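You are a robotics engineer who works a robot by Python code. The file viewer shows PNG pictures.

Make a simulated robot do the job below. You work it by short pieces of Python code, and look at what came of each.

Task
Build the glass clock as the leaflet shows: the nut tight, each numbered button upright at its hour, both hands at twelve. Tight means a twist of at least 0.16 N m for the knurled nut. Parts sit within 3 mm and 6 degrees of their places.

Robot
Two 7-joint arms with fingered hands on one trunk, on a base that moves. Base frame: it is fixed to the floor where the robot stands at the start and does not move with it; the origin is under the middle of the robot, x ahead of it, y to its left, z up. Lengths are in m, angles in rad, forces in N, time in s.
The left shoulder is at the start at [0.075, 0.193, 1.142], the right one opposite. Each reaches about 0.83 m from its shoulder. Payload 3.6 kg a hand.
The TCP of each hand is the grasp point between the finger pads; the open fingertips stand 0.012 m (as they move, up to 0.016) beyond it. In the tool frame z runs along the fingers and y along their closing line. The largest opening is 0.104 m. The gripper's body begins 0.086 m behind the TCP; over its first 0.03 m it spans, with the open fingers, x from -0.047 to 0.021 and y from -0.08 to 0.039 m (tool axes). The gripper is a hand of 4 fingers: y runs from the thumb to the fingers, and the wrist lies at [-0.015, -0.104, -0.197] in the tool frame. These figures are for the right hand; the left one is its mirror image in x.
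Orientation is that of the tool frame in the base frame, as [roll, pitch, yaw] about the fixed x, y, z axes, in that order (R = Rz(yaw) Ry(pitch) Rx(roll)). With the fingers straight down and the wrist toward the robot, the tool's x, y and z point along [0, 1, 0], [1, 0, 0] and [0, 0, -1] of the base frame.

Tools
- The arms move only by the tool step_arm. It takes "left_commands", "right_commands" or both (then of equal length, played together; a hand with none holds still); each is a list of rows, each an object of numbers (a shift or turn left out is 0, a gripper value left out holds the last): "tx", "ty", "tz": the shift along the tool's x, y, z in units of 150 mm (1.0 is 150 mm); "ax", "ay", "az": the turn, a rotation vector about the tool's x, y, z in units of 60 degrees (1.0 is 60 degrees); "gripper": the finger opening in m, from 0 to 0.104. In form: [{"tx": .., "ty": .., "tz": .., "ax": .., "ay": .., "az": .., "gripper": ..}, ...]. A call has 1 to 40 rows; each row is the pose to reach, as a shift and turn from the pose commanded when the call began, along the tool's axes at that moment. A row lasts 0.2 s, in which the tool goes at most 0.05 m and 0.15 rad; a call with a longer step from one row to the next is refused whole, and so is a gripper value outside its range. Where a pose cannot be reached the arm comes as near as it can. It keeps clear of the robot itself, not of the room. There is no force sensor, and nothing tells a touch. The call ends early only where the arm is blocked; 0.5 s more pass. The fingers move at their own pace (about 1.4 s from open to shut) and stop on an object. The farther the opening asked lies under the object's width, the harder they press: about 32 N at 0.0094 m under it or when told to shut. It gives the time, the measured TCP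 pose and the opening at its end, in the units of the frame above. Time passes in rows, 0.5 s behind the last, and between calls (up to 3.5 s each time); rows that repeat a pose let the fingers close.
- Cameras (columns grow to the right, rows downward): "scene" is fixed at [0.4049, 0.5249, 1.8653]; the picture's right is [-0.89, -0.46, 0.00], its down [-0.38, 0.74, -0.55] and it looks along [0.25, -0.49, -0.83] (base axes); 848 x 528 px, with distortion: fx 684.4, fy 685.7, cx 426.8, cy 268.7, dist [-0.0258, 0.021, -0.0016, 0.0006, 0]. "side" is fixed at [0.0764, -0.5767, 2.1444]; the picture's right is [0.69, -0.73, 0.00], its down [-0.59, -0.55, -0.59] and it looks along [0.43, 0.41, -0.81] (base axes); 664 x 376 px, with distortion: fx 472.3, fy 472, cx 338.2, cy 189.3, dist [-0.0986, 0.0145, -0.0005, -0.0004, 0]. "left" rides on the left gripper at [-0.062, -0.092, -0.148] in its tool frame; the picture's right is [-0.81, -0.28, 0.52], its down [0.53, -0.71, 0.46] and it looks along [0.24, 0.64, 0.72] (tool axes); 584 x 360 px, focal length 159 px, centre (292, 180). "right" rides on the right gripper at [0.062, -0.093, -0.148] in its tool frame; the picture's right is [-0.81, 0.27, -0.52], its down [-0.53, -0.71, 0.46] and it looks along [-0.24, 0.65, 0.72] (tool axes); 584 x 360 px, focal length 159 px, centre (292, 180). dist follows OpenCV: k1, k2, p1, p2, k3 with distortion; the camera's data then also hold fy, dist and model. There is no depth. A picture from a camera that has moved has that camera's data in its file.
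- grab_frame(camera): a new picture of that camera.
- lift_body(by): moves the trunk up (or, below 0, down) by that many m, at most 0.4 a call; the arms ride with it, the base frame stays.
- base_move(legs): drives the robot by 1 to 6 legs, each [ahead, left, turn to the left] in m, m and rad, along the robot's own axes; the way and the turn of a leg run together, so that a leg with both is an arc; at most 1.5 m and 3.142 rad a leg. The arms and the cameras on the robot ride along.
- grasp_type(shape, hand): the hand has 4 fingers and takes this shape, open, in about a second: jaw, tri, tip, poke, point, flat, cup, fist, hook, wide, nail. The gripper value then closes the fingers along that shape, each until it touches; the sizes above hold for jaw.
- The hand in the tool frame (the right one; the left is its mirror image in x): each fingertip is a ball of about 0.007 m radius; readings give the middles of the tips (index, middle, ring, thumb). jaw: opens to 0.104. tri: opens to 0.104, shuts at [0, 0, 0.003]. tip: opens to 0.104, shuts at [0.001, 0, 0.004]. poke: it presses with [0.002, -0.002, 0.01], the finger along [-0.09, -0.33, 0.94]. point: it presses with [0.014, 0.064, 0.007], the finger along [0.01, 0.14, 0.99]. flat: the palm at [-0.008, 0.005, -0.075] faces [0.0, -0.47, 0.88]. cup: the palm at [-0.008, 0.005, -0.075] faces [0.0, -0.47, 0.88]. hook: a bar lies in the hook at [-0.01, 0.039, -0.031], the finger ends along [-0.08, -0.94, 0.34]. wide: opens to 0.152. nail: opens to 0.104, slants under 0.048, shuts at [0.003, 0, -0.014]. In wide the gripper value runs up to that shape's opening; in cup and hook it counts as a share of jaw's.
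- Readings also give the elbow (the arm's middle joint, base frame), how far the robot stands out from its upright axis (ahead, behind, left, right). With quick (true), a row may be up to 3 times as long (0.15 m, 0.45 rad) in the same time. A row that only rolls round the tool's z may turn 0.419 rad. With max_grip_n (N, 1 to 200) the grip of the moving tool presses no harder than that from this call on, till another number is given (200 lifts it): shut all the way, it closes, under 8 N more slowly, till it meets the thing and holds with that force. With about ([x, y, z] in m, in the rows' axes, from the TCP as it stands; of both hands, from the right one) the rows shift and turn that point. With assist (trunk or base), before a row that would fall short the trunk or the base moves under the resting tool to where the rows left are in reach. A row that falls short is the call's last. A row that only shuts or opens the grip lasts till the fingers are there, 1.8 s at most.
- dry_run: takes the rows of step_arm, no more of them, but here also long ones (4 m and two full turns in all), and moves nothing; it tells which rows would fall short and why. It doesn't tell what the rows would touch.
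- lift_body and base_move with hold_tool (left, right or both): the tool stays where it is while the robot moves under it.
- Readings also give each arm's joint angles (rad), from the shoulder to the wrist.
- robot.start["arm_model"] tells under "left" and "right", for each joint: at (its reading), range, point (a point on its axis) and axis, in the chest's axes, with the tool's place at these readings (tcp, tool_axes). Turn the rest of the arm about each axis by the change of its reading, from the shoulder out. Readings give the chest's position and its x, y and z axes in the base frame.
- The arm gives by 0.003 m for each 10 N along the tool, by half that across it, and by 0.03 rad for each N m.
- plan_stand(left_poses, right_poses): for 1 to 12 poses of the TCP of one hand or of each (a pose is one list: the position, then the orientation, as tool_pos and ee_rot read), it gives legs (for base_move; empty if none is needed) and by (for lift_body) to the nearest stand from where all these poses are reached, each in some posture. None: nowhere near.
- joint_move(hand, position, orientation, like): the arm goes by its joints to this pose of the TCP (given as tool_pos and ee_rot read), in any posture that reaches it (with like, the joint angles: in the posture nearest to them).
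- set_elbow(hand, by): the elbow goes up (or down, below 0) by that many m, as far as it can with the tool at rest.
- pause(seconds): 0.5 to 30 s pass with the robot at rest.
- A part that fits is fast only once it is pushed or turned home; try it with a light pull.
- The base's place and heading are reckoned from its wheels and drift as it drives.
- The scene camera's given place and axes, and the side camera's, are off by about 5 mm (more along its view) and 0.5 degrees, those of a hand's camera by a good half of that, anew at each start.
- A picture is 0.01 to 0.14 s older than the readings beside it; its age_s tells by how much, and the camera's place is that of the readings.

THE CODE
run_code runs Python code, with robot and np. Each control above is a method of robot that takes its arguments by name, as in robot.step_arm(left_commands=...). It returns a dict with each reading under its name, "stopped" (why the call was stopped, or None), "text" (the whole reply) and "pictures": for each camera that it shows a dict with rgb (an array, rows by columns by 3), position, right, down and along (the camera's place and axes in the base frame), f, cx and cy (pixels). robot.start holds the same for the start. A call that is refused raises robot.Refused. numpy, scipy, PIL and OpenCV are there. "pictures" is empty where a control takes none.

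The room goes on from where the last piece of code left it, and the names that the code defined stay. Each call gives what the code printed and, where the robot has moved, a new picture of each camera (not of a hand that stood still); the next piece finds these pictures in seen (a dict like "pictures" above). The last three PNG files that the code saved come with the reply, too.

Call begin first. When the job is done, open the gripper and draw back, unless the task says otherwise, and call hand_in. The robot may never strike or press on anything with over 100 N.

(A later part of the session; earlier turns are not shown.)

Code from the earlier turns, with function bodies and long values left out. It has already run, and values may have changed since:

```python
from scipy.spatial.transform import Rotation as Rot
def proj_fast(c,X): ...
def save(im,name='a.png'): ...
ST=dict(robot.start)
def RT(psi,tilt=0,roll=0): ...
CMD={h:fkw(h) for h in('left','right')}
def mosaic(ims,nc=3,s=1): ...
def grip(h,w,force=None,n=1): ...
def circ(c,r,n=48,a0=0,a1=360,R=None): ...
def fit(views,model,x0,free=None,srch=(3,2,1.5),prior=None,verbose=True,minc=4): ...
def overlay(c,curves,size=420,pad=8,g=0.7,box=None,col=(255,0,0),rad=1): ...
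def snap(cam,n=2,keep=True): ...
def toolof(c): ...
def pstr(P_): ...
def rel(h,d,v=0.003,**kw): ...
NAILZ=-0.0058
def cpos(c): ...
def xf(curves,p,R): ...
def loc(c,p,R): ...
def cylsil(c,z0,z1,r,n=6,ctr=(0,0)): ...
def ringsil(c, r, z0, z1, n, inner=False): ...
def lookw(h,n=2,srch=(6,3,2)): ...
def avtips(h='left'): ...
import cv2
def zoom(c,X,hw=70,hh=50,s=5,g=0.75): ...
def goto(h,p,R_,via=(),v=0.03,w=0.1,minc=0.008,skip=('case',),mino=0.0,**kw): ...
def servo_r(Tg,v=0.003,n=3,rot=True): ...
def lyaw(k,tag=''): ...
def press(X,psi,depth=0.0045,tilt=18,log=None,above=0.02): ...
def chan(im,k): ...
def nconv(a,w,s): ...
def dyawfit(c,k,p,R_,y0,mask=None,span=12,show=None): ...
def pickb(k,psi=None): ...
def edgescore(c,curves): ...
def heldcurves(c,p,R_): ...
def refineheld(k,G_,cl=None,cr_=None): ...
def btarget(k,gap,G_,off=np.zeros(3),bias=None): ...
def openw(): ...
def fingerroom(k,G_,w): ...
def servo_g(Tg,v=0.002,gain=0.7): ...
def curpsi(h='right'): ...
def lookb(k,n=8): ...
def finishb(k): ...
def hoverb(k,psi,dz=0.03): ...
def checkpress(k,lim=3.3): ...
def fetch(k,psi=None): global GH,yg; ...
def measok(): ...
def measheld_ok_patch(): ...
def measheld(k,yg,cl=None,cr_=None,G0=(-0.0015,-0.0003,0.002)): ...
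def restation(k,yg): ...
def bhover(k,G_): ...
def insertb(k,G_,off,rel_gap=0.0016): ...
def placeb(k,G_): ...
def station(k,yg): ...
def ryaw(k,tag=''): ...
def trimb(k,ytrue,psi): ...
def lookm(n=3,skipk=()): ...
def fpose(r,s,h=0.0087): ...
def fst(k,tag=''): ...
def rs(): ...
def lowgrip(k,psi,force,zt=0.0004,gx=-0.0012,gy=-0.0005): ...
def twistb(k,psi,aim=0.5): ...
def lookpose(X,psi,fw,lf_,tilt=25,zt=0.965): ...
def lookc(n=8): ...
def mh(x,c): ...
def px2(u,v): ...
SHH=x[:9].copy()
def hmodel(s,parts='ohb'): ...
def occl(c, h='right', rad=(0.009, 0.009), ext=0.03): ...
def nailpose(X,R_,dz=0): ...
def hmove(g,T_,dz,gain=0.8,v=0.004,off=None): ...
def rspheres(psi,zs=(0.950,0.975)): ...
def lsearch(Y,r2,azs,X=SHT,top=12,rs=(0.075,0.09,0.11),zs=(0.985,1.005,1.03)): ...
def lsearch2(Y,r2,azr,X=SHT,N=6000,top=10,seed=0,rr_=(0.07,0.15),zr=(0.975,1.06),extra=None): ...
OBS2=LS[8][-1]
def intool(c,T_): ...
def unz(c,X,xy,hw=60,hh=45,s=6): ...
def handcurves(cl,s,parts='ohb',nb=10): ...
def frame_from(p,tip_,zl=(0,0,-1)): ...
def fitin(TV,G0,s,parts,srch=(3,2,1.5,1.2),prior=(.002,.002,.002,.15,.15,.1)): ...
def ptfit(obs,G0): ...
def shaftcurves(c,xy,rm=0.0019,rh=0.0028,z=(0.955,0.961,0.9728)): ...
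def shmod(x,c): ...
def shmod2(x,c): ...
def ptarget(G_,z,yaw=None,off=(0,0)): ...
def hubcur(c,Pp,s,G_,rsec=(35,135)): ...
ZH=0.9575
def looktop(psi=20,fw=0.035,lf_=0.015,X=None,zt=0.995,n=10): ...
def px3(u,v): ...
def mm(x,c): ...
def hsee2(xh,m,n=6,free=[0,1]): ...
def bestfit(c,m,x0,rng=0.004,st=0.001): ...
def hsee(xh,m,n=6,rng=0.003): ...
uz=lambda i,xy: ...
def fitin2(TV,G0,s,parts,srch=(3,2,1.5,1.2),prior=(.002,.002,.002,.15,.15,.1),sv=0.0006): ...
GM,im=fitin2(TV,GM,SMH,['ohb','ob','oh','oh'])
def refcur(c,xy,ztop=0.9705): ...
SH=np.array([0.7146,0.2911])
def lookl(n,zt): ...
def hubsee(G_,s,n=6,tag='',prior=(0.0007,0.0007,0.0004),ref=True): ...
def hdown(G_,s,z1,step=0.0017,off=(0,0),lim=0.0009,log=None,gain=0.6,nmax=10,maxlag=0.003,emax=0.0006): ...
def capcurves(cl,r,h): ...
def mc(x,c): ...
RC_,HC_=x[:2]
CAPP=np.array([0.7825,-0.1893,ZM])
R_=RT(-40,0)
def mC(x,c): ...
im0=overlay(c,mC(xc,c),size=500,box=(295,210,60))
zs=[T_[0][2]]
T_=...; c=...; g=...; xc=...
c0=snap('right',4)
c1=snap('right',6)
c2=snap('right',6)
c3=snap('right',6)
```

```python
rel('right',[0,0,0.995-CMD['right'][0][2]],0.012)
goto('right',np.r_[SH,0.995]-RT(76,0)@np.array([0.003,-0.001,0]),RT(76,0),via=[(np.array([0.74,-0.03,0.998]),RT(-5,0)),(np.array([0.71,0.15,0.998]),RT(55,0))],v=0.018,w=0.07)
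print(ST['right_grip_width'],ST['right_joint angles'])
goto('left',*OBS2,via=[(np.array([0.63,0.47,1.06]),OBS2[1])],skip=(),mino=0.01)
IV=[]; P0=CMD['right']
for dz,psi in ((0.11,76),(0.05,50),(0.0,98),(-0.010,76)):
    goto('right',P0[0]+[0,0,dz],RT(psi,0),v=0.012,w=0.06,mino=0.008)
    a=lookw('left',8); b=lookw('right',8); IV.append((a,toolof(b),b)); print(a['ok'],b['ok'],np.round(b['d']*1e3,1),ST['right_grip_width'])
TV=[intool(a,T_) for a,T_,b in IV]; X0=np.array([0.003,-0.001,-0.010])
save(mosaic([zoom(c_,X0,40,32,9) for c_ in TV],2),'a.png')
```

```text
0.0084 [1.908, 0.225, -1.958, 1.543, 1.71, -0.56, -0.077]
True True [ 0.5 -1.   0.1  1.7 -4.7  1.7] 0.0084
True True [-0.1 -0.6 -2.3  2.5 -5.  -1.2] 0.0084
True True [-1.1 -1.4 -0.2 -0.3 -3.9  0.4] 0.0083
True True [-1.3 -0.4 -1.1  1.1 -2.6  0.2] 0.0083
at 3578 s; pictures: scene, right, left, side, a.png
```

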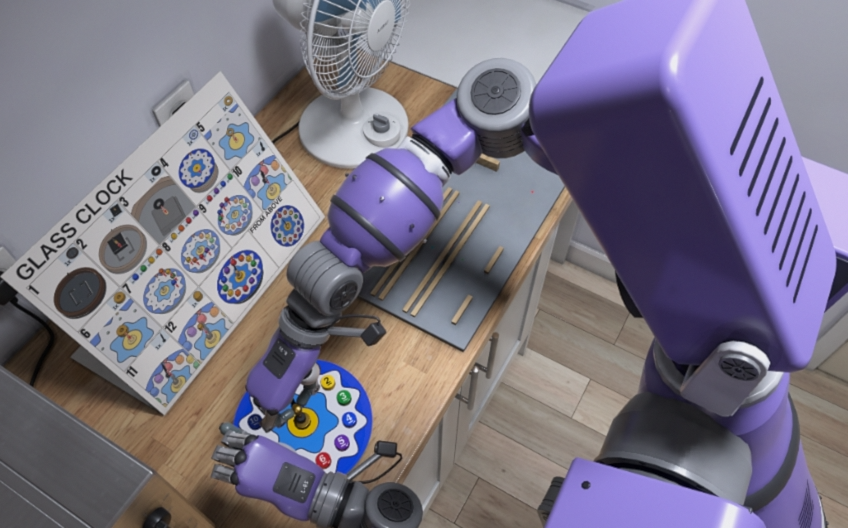

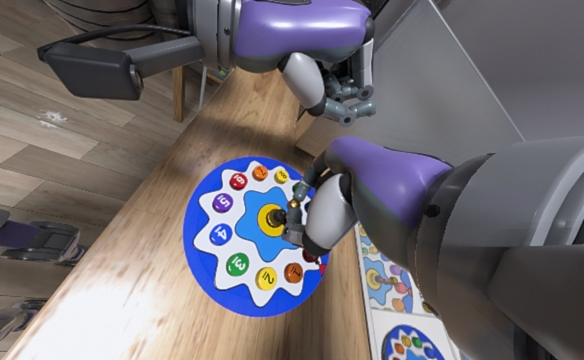

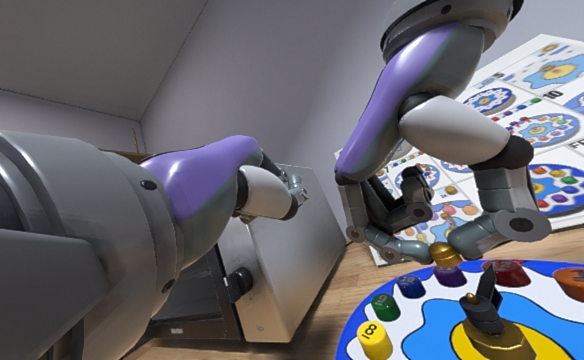

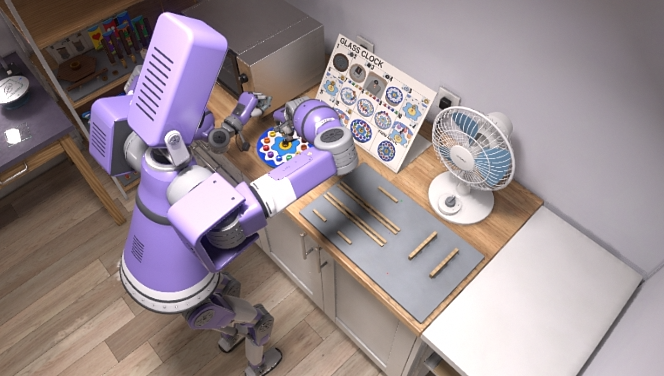

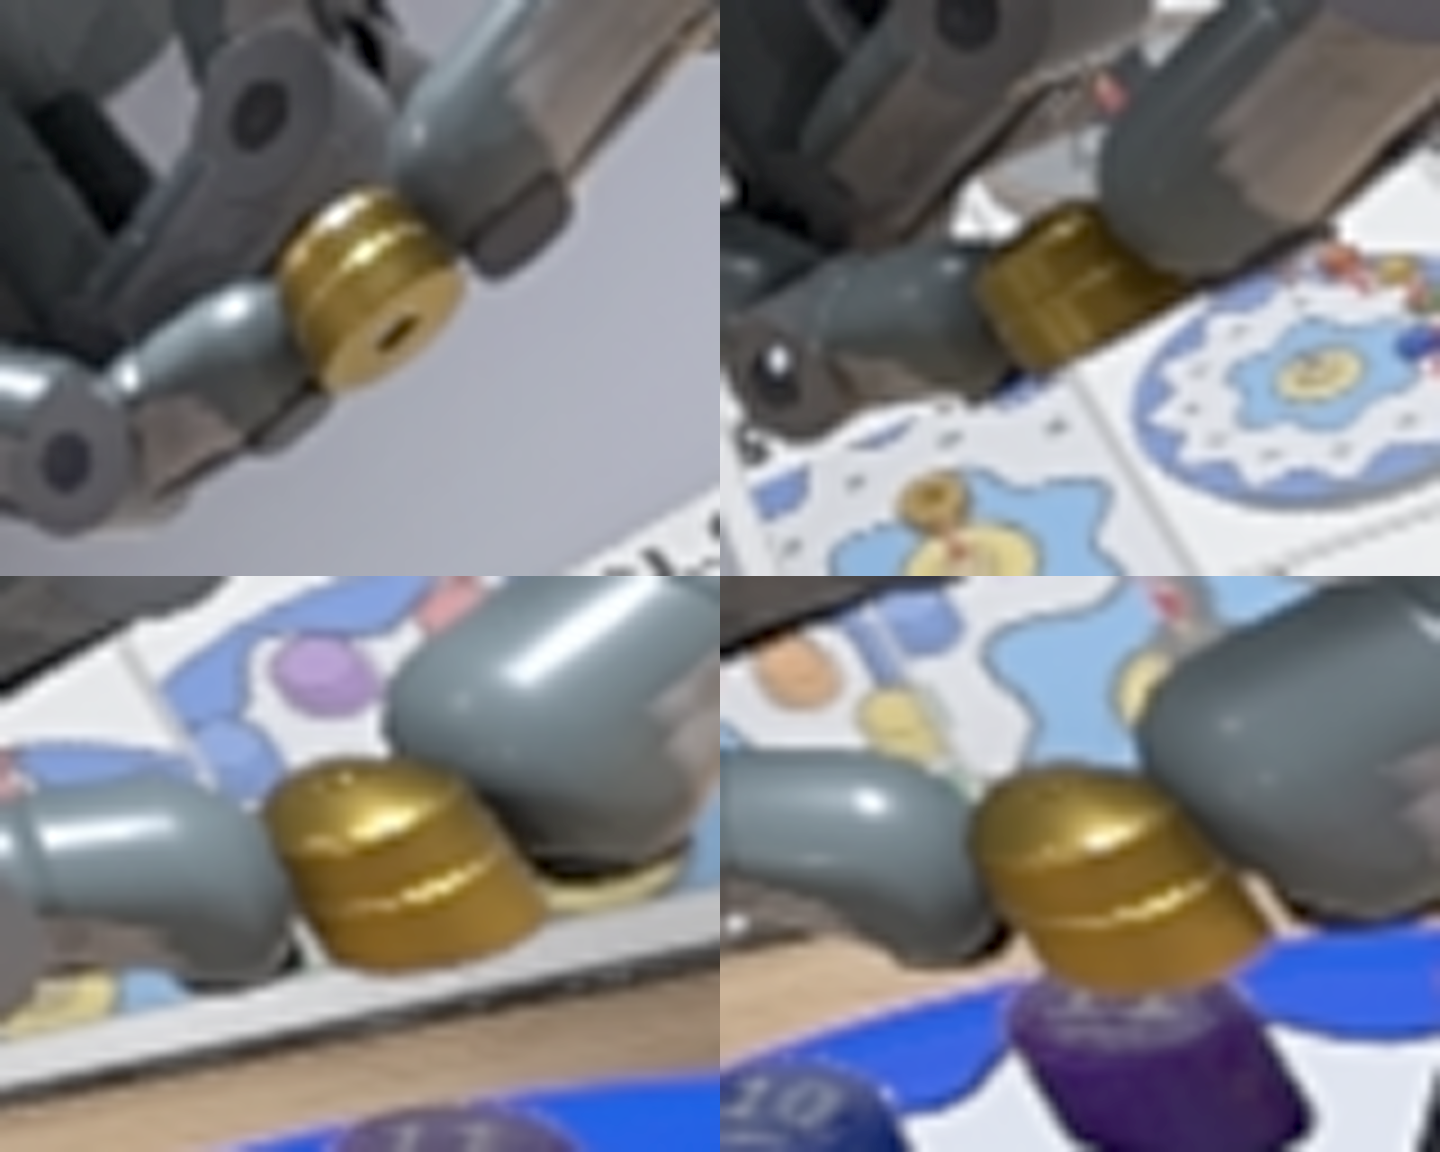

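```python
def capc(cl,r,hs,parts):
    cp=cpos(cl); below=cp[2]<0; out=[]; a0=np.degrees(np.arctan2(cp[1],cp[0]))
    if 'b' in parts: out.append(circ([0,0,0],r,30,a0-80,a0+80) if not below else circ([0,0,0],r,40))
    if 'h' in parts and below: out.append(circ([0,0,0],0.002,14))
    if 't' in parts: out.append(circ([0,0,hs],r,20,a0-65,a0+65))
    if 's' in parts: out+=cylsil(cl,0.0008,0.004,r,5)
    if 'S' in parts: out+=cylsil(cl,0.0008,hs-0.001,r,8)
    return out
def fitcap(TV,G0,parts,srch=(3,2,1.5,1.2),sv=0.0004,hs0=0.0082):
    for i,c in enumerate(TV): c['idx']=i
    def get(x): return G0[0]+x[:3],Rot.from_rotvec([x[3],x[4],0]).as_matrix()@G0[1]
    def m(x,c):
        p,R=get(x); p=p+x[7+3*c['idx']:10+3*c['idx']]; return xf(capc(loc(c,p,R),x[5],x[6],parts[c['idx']]),p,R)
    x=fit(TV,m,np.r_[np.zeros(5),RC_,hs0,np.zeros(3*len(TV))],srch=srch,prior=[.002]*3+[.15,.15,0.0002,0.001]+[sv]*(3*len(TV)),verbose=False); G_=get(x)
    zl=-G_[1][:,2]; print('in tool',np.round(G_[0]*1e3,2),'axis tilt x,y (deg)',np.round(np.degrees(zl[:2]),1),'r,h',np.round(x[5:7]*1e3,2),'sd',np.round(fit.sd[:5]*1e3,2),'res',round(fit.res,2),'shifts',np.round(x[7:].reshape(-1,3)*1e3,1).tolist())
    return G_,mosaic([overlay(c,m(x,c),size=450,pad=8,g=0.8) for c in TV],4),x
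uz=lambda i,xy:unz(TV[i],X0,xy,40,32,9)
G0=(np.array([0.003,-0.001,-0.0058]),np.diag([1.,-1,-1]))
obs=[(TV[0],(0,0,0),uz(0,(398,333))),(TV[2],(0,0,0),uz(2,(438,348))),(TV[3],(0,0,0),uz(3,(432,362))),(TV[1],(0,0,0),uz(1,(400,325)))]
G1=ptfit(obs,G0); print(G1[0]*1e3)
GC,im,x=fitcap(TV,(G1[0],G0[1]),['bhSt','bst','bst','bst']); save(im,'a.png')
```

```text
[ 0.2 -1.8 -0.8  0.4 -0.2  0.1  0.6  1.1  0.   0.   0. ]
[ 3.813  -2.6327 -5.6789]
Traceback (most recent call last):
  File "code454", line 21, in <module>
    GC,im,x=fitcap(TV,(G1[0],G0[1]),['bhSt','bst','bst','bst']); save(im,'a.png')
            ~~~~~~^^^^^^^^^^^^^^^^^^^^^^^^^^^^^^^^^^^^^^^^^^^^^
  File "code454", line 14, in fitcap
    x=fit(TV,m,np.r_[np.zeros(5),RC_,hs0,np.zeros(3*len(TV))],srch=srch,prior=[.002]*3+[.15,.15,0.0002,0.001]+[sv]*(3*len(TV)),verbose=False); G_=get(x)
  File "code31", line 35, in fit
    e=f(x);J=np.stack([(f(x+np.eye(len(x))[k]*1e-5)-e)/1e-5 for k in free],1)
  File "code31", line 33, in f
    return np.concatenate([(((proj_fast(c,cu[0])-d[0])*d[1]).sum(1))[d[2]] for c,dd in zip(views,Dd) for cu,d in zip(model(x,c),dd)])
                              ~~~~~~~~~~~~~~~~~~^~~~~
ValueError: operands could not be broadcast together with shapes (30,2) (40,2)
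at 3578 s; pictures: none, as the robot has not moved
```

```python
def capc(cl,r,hs,parts):
    cp=cpos(cl); below='h' in parts; out=[]; a0=np.degrees(np.arctan2(cp[1],cp[0]))
    if 'b' in parts: out.append(circ([0,0,0],r,30,a0-80,a0+80) if not below else circ([0,0,0],r,40))
    if below: out.append(circ([0,0,0],0.002,14))
    if 't' in parts: out.append(circ([0,0,hs],r,20,a0-65,a0+65))
    if 's' in parts: out+=cylsil(cl,0.0008,0.004,r,5)
    if 'S' in parts: out+=cylsil(cl,0.0008,hs-0.001,r,8)
    return out
GC,im,x=fitcap(TV,(G1[0],G0[1]),['bhS','bS','bS','bS']); save(im,'a.png')
```

```text
in tool [ 3.42 -2.26 -5.42] axis tilt x,y (deg) [-2.9 -4.6] r,h [6.36 8.2 ] sd [0.44 0.22 0.22 8.24 8.32] res 0.14 shifts [[-0.1, 0.5, 0.5], [0.3, 0.4, -0.0], [0.0, -0.6, -0.3], [-0.2, -0.3, -0.2]]
at 3578 s; pictures: a.png
```

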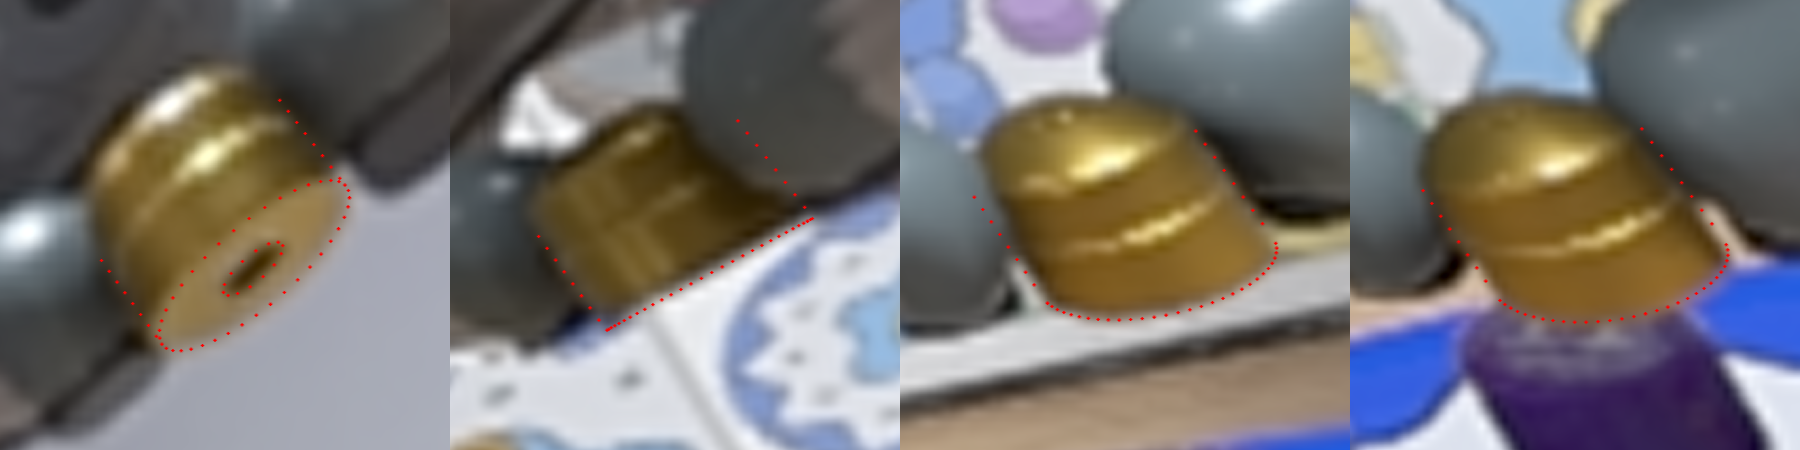

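```python
ZMH=0.962
def refcur(c,xy,ztop=None):
    out=[]
    for z0,s in ((ZH,SHH),):
        p=np.r_[xy,z0]; cl_=loc(c,p,np.eye(3)); d=cpos(cl_)[:2]; a0=np.degrees(np.arctan2(d[1],d[0])); out.append(circ(p,s[0],26,a0-75,a0+75))
    if c['name']=='left': out+=cylsil(c,0.9605,0.966,0.00693,8,ctr=xy)
    return out
def capsee(G_,n=6,tag='',prior=(0.0005,0.0007,0.0005),ref=True):
    b=lookw('right',n); T_=toolof(b); Pp=(T_[0]+T_[1]@G_[0],T_[1]@G_[1])
    a,sh=lookl(n,None) if ref else (lookw('left',n),np.zeros(2))
    m=lambda x,c:xf(capc(loc(c,Pp[0]+x,Pp[1]),0.00636,0.0082,'bS'),Pp[0]+x,Pp[1])
    x=fit([a],m,np.zeros(3),srch=(2,1.5,1.2),prior=prior,verbose=False); res=fit.res; dg=T_[1].T@x
    print(tag,'by hand: xy',np.round((Pp[0][:2]-SH)*1e3,2),'z',round(Pp[0][2],4),'| seen: xy',np.round((Pp[0]+x)[:2]*1e3-SH*1e3,2),'z',round(Pp[0][2]+x[2],4),'res',round(res,2),'shift',np.round(sh*1e3,1),'w',ST['right_grip_width'])
    Q=Pp[0]+x
    capsee.im=np.hstack([overlay(a,m(x,a)+refcur(a,SH)+cylsil(a,0.967,0.9705,0.00175,4,ctr=SH),size=500,box=np.r_[proj_fast(a,np.array([Q]))[0],75]),overlay(b,xf(capcurves(loc(b,Q,Pp[1]),RC_,HC_),Q,Pp[1])+refcur(b,SH),size=500,box=np.r_[proj_fast(b,np.array([Q]))[0],40])])
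    capsee.v=(a,b); return Pp,x,dg
ctarget=lambda z,off=(0,0):ptarget(GC,z,166,off)
print(pstr(ctarget(0.985)))
goto('right',*ctarget(0.985),v=0.005,w=0.04,mino=0.008); servo_r(ctarget(0.978),v=0.003)
Pp,x,dg=capsee(GC,12); print(dg*1e3); Q=Pp[0]+x
s1=snap('scene',20); cu=xf(capcurves(loc(s1,Q,Pp[1]),RC_,HC_),Q,Pp[1])+[circ(np.r_[SH,0.953],0.0114,40),circ(np.r_[SH,0.9666],0.0069,30)]
save(cv2.resize(np.hstack([capsee.im,overlay(s1,cu,size=500,box=np.r_[proj_fast(s1,np.array([Q]))[0],34],g=0.6)]),None,fx=1.3,fy=1.3,interpolation=cv2.INTER_CUBIC),'a.png')
```

```text
[0.7183 0.2929 0.9796] yaw 166.12 tilt [-1.75  5.17]
 by hand: xy [-0.75  0.57] z 0.9781 | seen: xy [-0.61  0.62] z 0.9786 res 0.15 shift [-0.1  0.4] w 0.0083
[-0.1028  0.1163 -0.5025]
at 3580 s; pictures: scene, right, side, a.png
```

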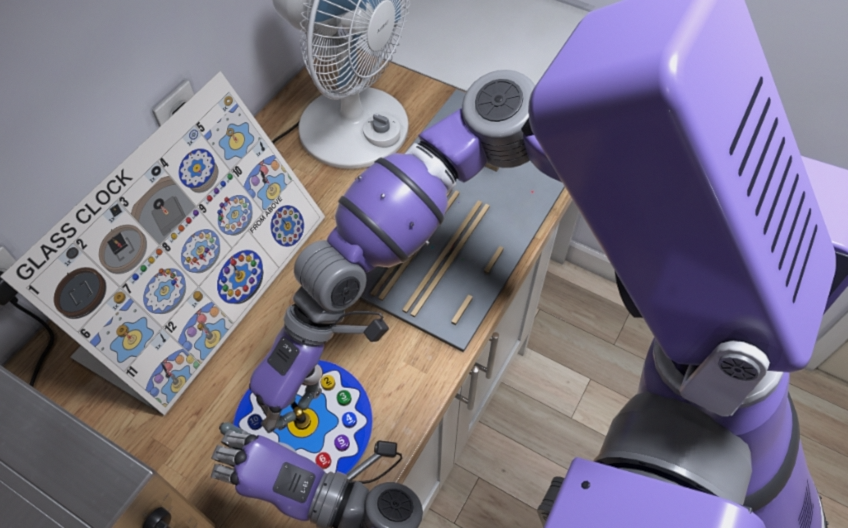

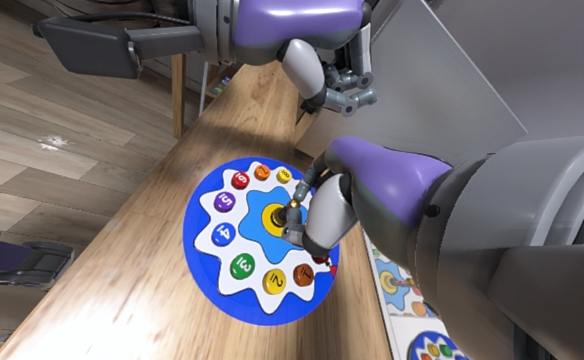

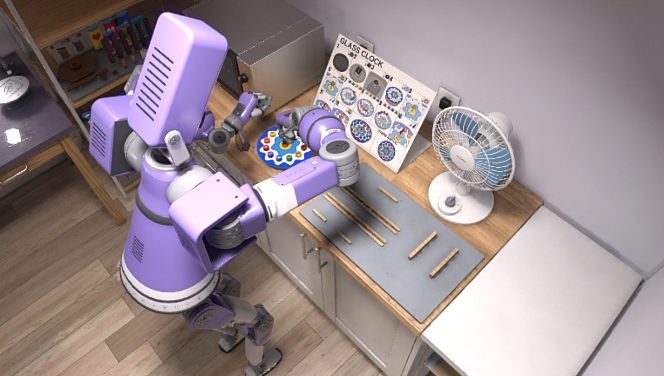

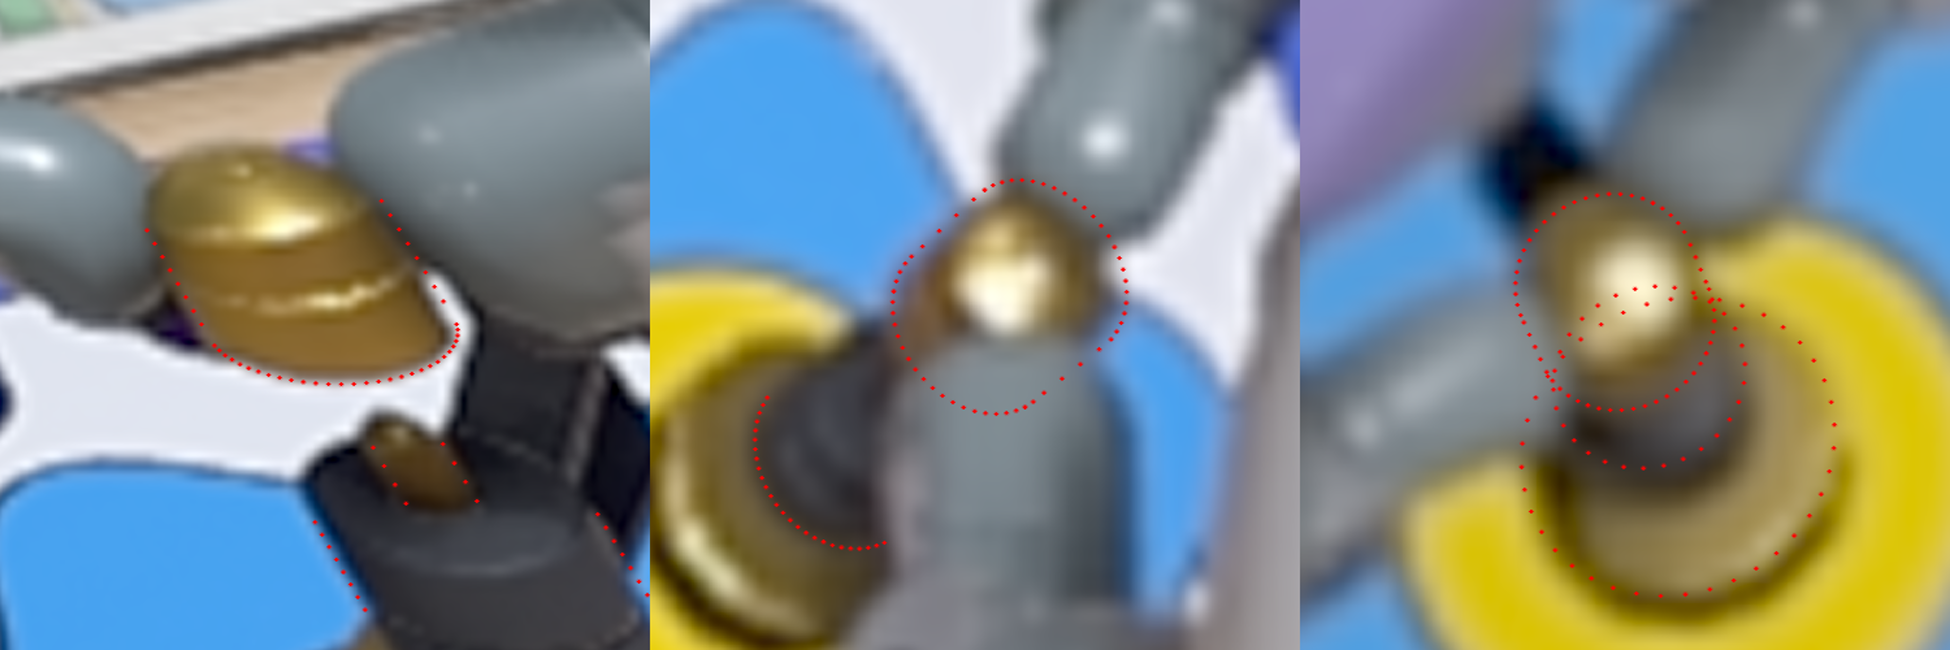

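```python
a,b=capsee.v
def mj(x,c):
    Q=Pp[0]+x; cl_=loc(c,Q,Pp[1])
    if c['name']=='left': return xf(capc(cl_,0.00636,0.0082,'bS'),Q,Pp[1])
    X,T=ringsil(cl_,0.00636,0,0.0082,72); W=X@GC[1].T; an=np.degrees(np.arctan2(W[:,1],W[:,0])); k=((an>-5)&(an<55))|(np.abs(an)>150)
    return xf([(X[k],T[k])]+cylsil(cl_,0.001,0.0075,0.00636,6)[:],Q,Pp[1])
xj=fit([a,b],mj,np.zeros(3),srch=(2,1.5,1.2),prior=[0.001]*3); T_=toolof(b); dg=T_[1].T@xj; print(dg*1e3)
save(np.hstack([overlay(c_,mj(xj,c_),size=600,pad=8) for c_ in (a,b)]),'a.png')
```

```text
fit [0.00025, -4e-05, 0.00044] sd(mm) [0.1  0.07 0.07] res 0.12 n 65
[-0.2299  0.0578 -0.4505]
at 3580 s; pictures: a.png
```

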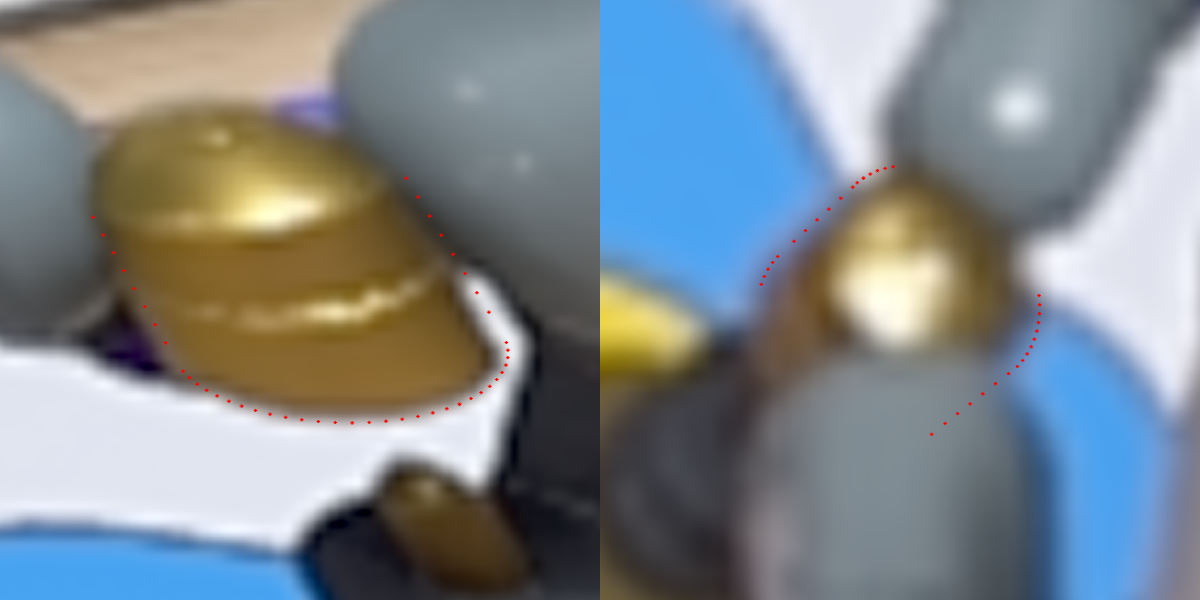

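```python
GC=(GC[0]+dg,GC[1])
for it in range(7):
    servo_g(ctarget(0.9755-0.00025*it,off=(0.0001,-0.0001)),gain=0.6)
    Pp,x,dg=capsee(GC,3)
    if np.linalg.norm((Pp[0]+0.5*x)[:2]-SH-[0.0001,-0.0001])<0.00028 and Pp[0][2]<0.9755: break
def cdown(z1,step=0.001,off=(0.0001,-0.0001),lim=0.0007,log=None,gain=0.5,nmax=10,maxlag=0.002,emax=0.0006):
    Pp,x,dg=capsee(GC,3,'start',prior=(0.0004,0.0007,0.001)); x0=x.copy(); lag0=CMD['right'][0][2]-Pp[0][2]
    for it in range(nmax):
        e=Pp[0][:2]-SH-np.array(off); dz=min(step,Pp[0][2]-z1)
        if dz<0.0003: break
        if np.linalg.norm(e)>emax: dz=min(dz,0.0003)
        rel('right',[-gain*e[0],-gain*e[1],-dz],0.0015); Pp,x,dg=capsee(GC,3,'  ',prior=(0.0004,0.0007,0.001))
        lag=lag0-(CMD['right'][0][2]-Pp[0][2]); print('      lag',round(lag*1e3,1))
        if log is not None: log.append(capsee.im[:,:500])
        if x[2]-x0[2]>lim or abs(x[1]-x0[1])>0.0008: print('moved in the hand'); break
        if lag>maxlag: print('blocked'); break
    return Pp,x
lg=[]; Pp,x=cdown(0.969,log=lg); save(mosaic(lg[-6:],3),'a.png')
```

```text
by hand: xy [0.51 0.19] z 0.9753 | seen: xy [0.3  0.31] z 0.9751 res 0.22 shift [-0.   0.6] w 0.0083
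 by hand: xy [0.18 0.3 ] z 0.9756 | seen: xy [-0.09  0.52] z 0.9753 res 0.18 shift [-0.2  0.5] w 0.0083
 by hand: xy [0.21 0.33] z 0.9753 | seen: xy [-0.06  0.56] z 0.975 res 0.13 shift [0.  0.5] w 0.0083
 by hand: xy [0.21 0.35] z 0.9745 | seen: xy [-0.11  0.53] z 0.9743 res 0.15 shift [-0.2  0.6] w 0.0083
 by hand: xy [-0.12 -0.77] z 0.974 | seen: xy [-0.47 -0.52] z 0.9735 res 0.11 shift [-0.1  0.5] w 0.0083
 by hand: xy [-0.32 -1.02] z 0.9738 | seen: xy [-0.52 -0.79] z 0.9735 res 0.13 shift [-0.1  0.5] w 0.0083
 by hand: xy [ 0.09 -0.4 ] z 0.9745 | seen: xy [-0.09 -0.14] z 0.9743 res 0.15 shift [-0.   0.5] w 0.0083
start by hand: xy [ 0.12 -0.43] z 0.9745 | seen: xy [ 0.03 -0.14] z 0.9741 res 0.14 shift [-0.2  0.6] w 0.0083
   by hand: xy [0.15 0.27] z 0.974 | seen: xy [0.1  0.41] z 0.974 res 0.12 shift [-0.   0.5] w 0.0083
      lag 0.5
   by hand: xy [0.13 0.3 ] z 0.9729 | seen: xy [0.09 0.48] z 0.9729 res 0.1 shift [0.  0.5] w 0.0083
      lag 0.4
   by hand: xy [0.31 0.18] z 0.9718 | seen: xy [0.22 0.48] z 0.9718 res 0.12 shift [0.  0.6] w 0.0084
      lag 0.3
   by hand: xy [ 0.78 -0.59] z 0.9704 | seen: xy [ 0.58 -0.17] z 0.9701 res 0.13 shift [0.2 0.5] w 0.0084
      lag -0.2
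   by hand: xy [ 0.42 -0.04] z 0.9697 | seen: xy [0.28 0.04] z 0.9698 res 0.11 shift [-0.2  0.6] w 0.0083
      lag -0.5
   by hand: xy [0.32 0.12] z 0.9692 | seen: xy [0.18 0.36] z 0.9689 res 0.19 shift [0.1 0.6] w 0.0083
      lag -0.4
at 3586 s; pictures: scene, right, side, a.png
```

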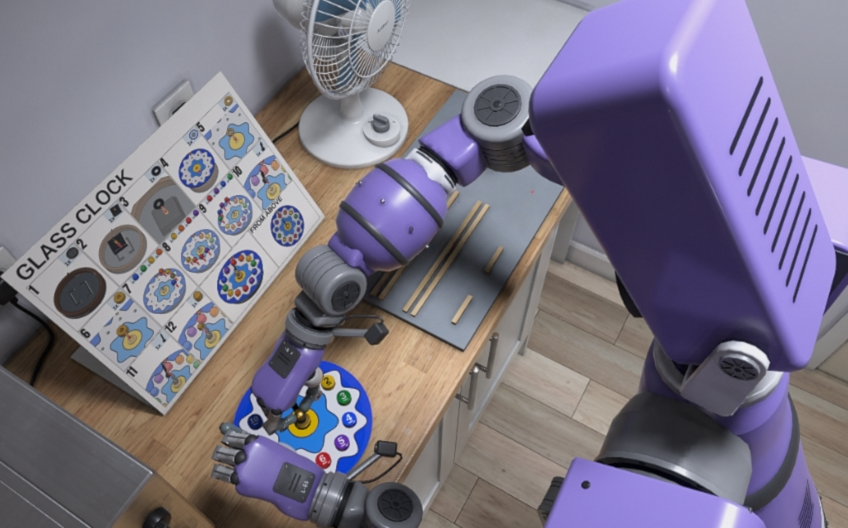

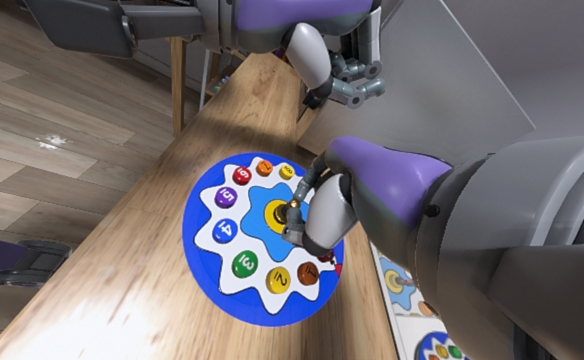

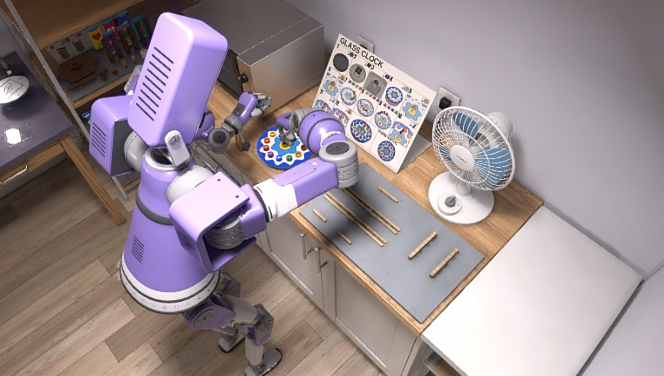

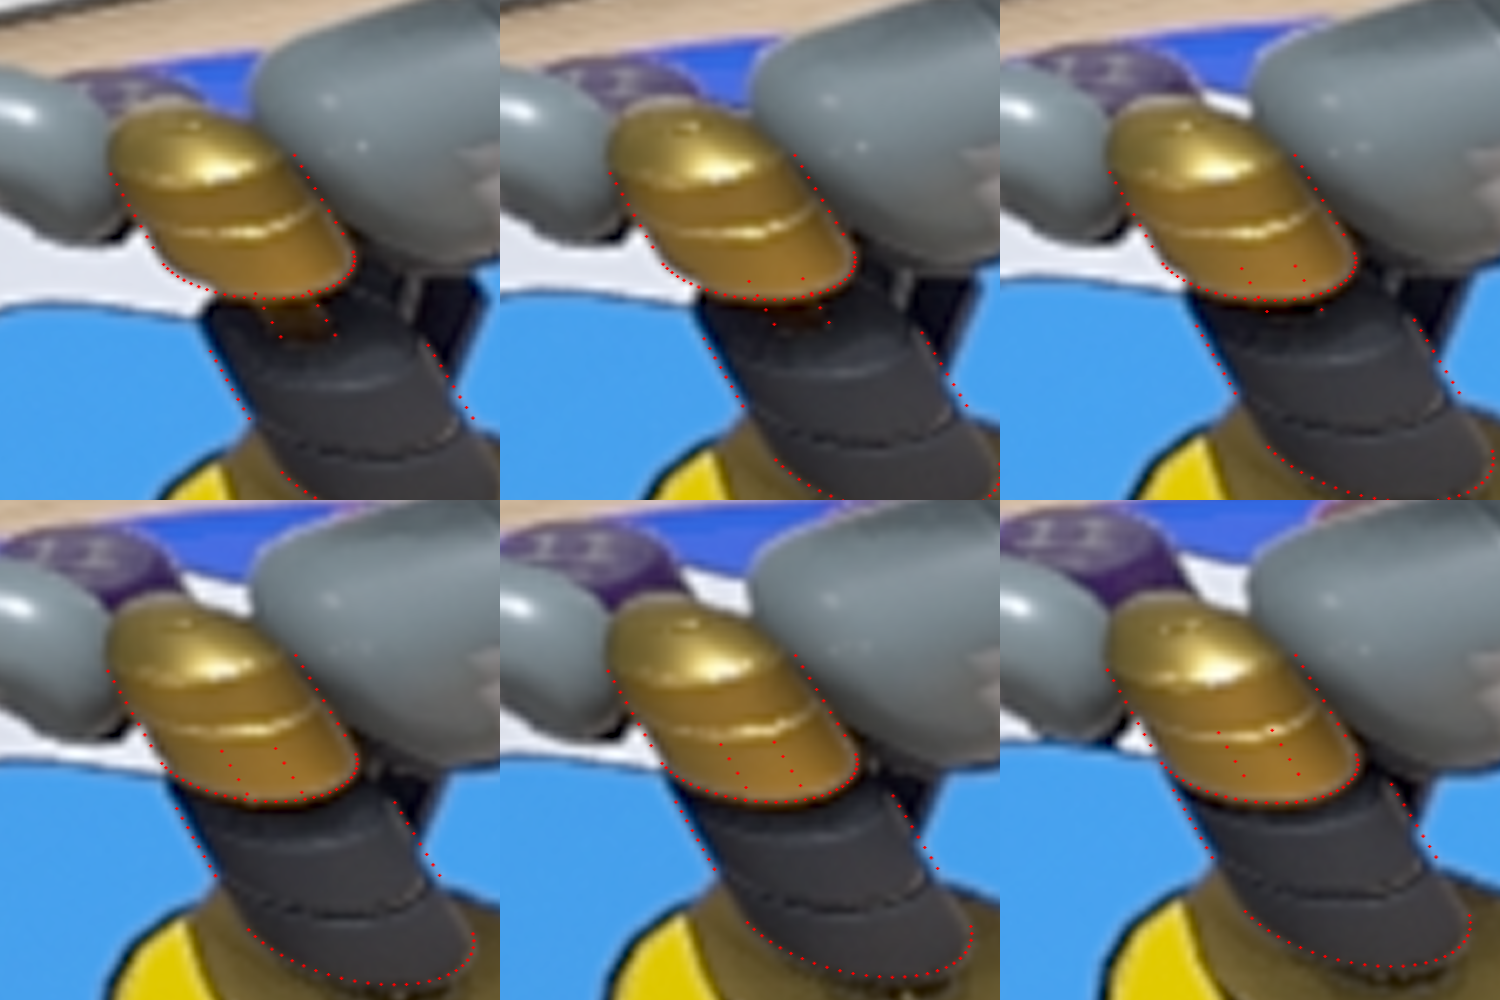

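```python
lg=[]; lag0=CMD['right'][0][2]-Pp[0][2]
for it in range(9):
    e=Pp[0][:2]-SH-[0.0003,0.0]; rel('right',[-0.3*e[0],-0.3*e[1],-0.001],0.0015)
    Pp,x,dg=capsee(GC,3,'  ',prior=(0.0004,0.0007,0.0015)); lag=lag0-(CMD['right'][0][2]-Pp[0][2]); print('      lag',round(lag*1e3,1))
    a=capsee.v[0]; lg.append(overlay(a,[],size=450,box=np.r_[proj_fast(a,np.array([np.r_[SH,0.968]]))[0],70],g=0.55))
    if lag>0.003 or x[2]>0.0012: break
save(mosaic(lg[-8:],4),'a.png')
```

```text
by hand: xy [-0.17 -0.1 ] z 0.9689 | seen: xy [-0.25  0.39] z 0.9688 res 0.18 shift [0.1 0.5] w 0.0084
      lag 0.7
   by hand: xy [-0.19 -0.45] z 0.9677 | seen: xy [-0.18  0.16] z 0.9672 res 0.14 shift [0.1 0.5] w 0.0084
      lag 0.5
   by hand: xy [ 0.57 -0.35] z 0.9671 | seen: xy [0.45 0.28] z 0.9669 res 0.16 shift [0.1 0.4] w 0.0085
      lag 0.9
   by hand: xy [ 0.35 -0.54] z 0.9667 | seen: xy [0.34 0.11] z 0.9669 res 0.16 shift [0.1 0.4] w 0.0091
      lag 1.6
   by hand: xy [ 0.5  -0.43] z 0.9663 | seen: xy [0.58 0.11] z 0.9669 res 0.17 shift [0.3 0.5] w 0.0091
      lag 2.2
   by hand: xy [ 0.57 -0.52] z 0.9663 | seen: xy [0.67 0.07] z 0.9667 res 0.12 shift [0.2 0.5] w 0.009
      lag 3.1
at 3590 s; pictures: scene, right, side, a.png
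```

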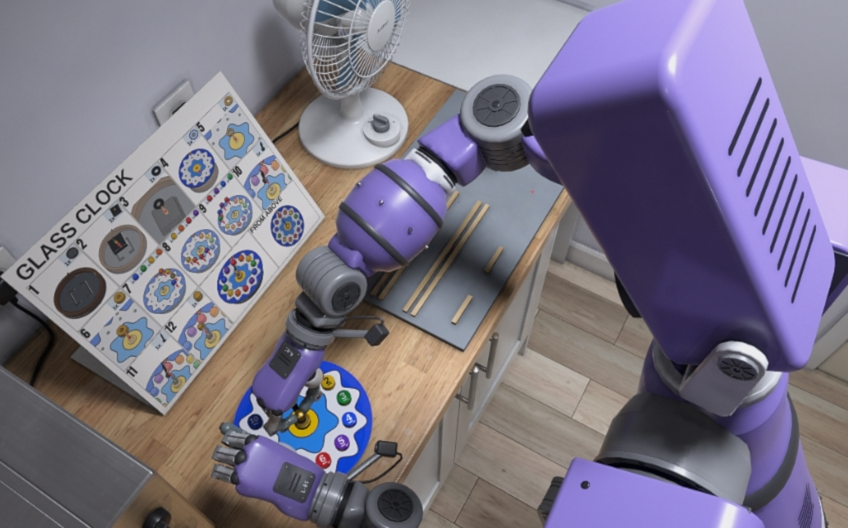

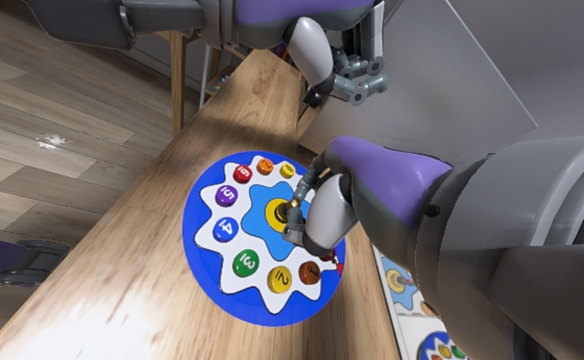

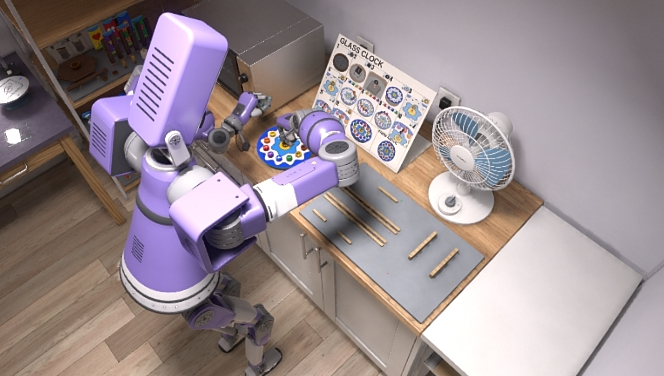

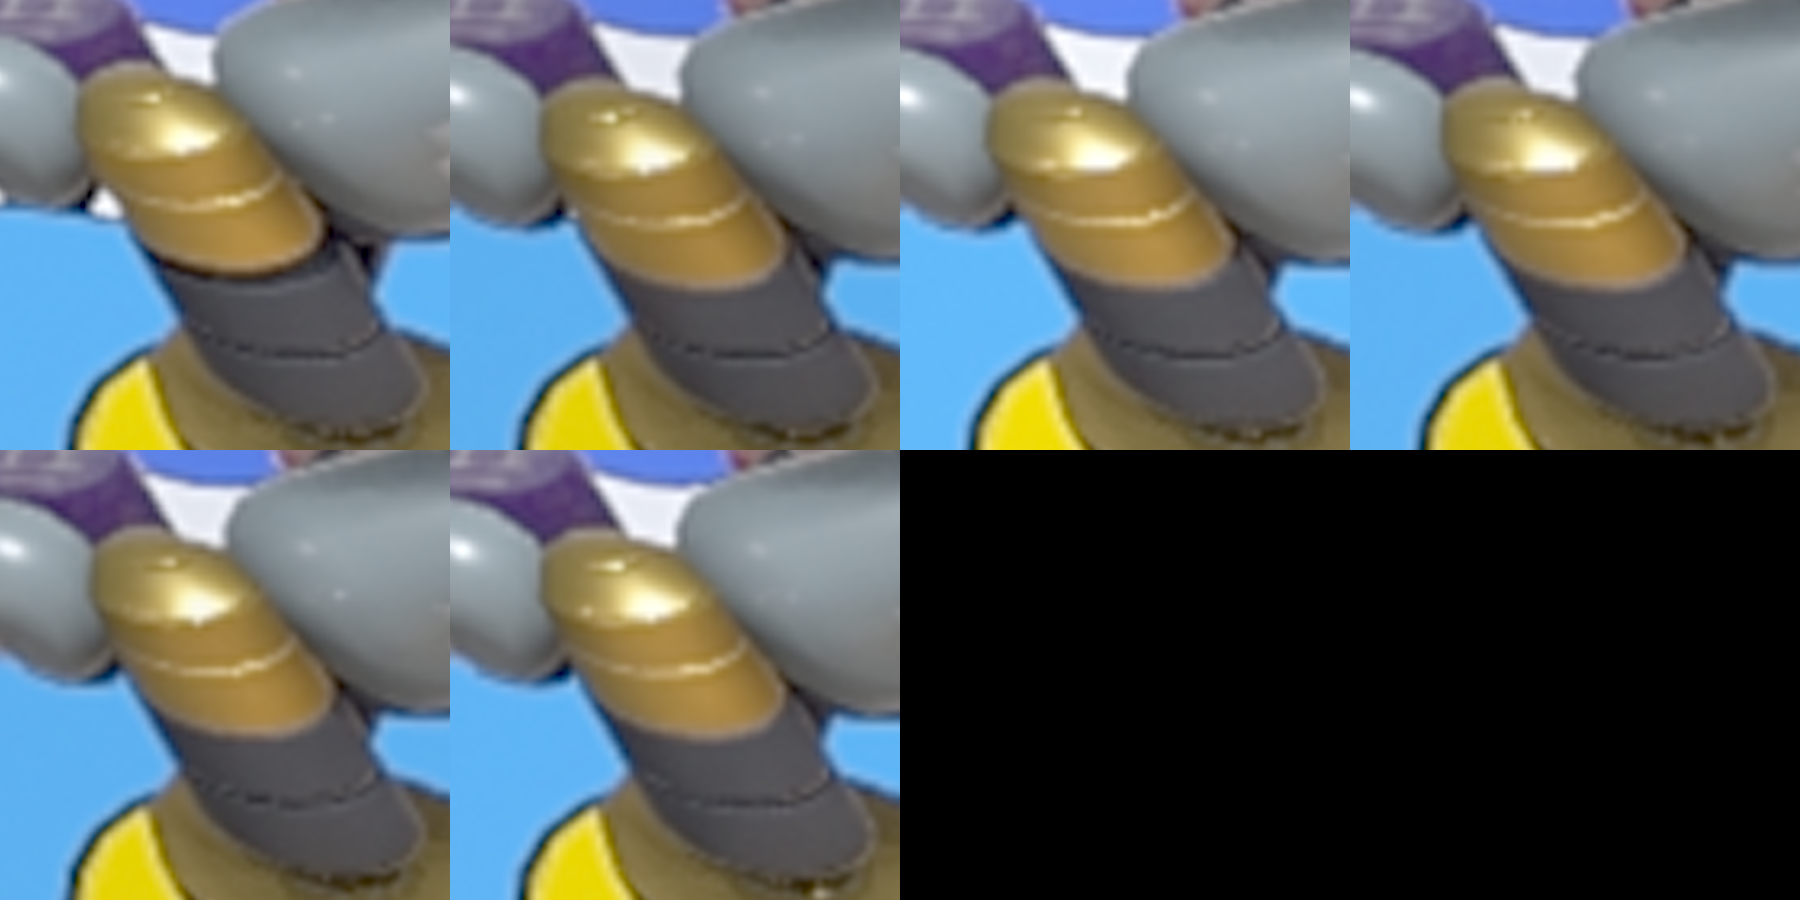

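```python
lg=[]
for dz in (0.0025,0.001,0.001,0.001,0.001,0.0007):
    rel('right',[0,0,dz],0.0015); Pp,x,dg=capsee(GC,4,'up',prior=(0.0004,0.0005,0.002)); a=capsee.v[0]; lag=lag0-(CMD['right'][0][2]-Pp[0][2])
    lg.append(overlay(a,[],size=450,box=np.r_[proj_fast(a,np.array([np.r_[SH,0.968]]))[0],70],g=0.55)); print(round(lag*1e3,1),np.round(a['position'],4))
    if Pp[0][2]>0.9679 or lag<-0.0022: break
save(mosaic(lg,3),'a.png')
```

```text
up by hand: xy [ 0.55 -0.29] z 0.9669 | seen: xy [0.54 0.06] z 0.9668 res 0.13 shift [0.2 0.5] w 0.0087
1.2 [0.5862 0.3059 1.051 ]
up by hand: xy [ 0.37 -0.44] z 0.967 | seen: xy [0.41 0.27] z 0.9672 res 0.19 shift [0.5 0.6] w 0.0087
0.3 [0.5866 0.3059 1.0513]
up by hand: xy [-0.12 -0.01] z 0.9675 | seen: xy [-0.13  0.43] z 0.9672 res 0.12 shift [0.2 0.5] w 0.0086
-0.1 [0.5862 0.3059 1.0512]
up by hand: xy [0.75 0.07] z 0.969 | seen: xy [0.64 0.29] z 0.9677 res 0.15 shift [0.1 0.6] w 0.0083
0.3 [0.5861 0.3058 1.0515]
at 3592 s; pictures: scene, right, side, a.png
```

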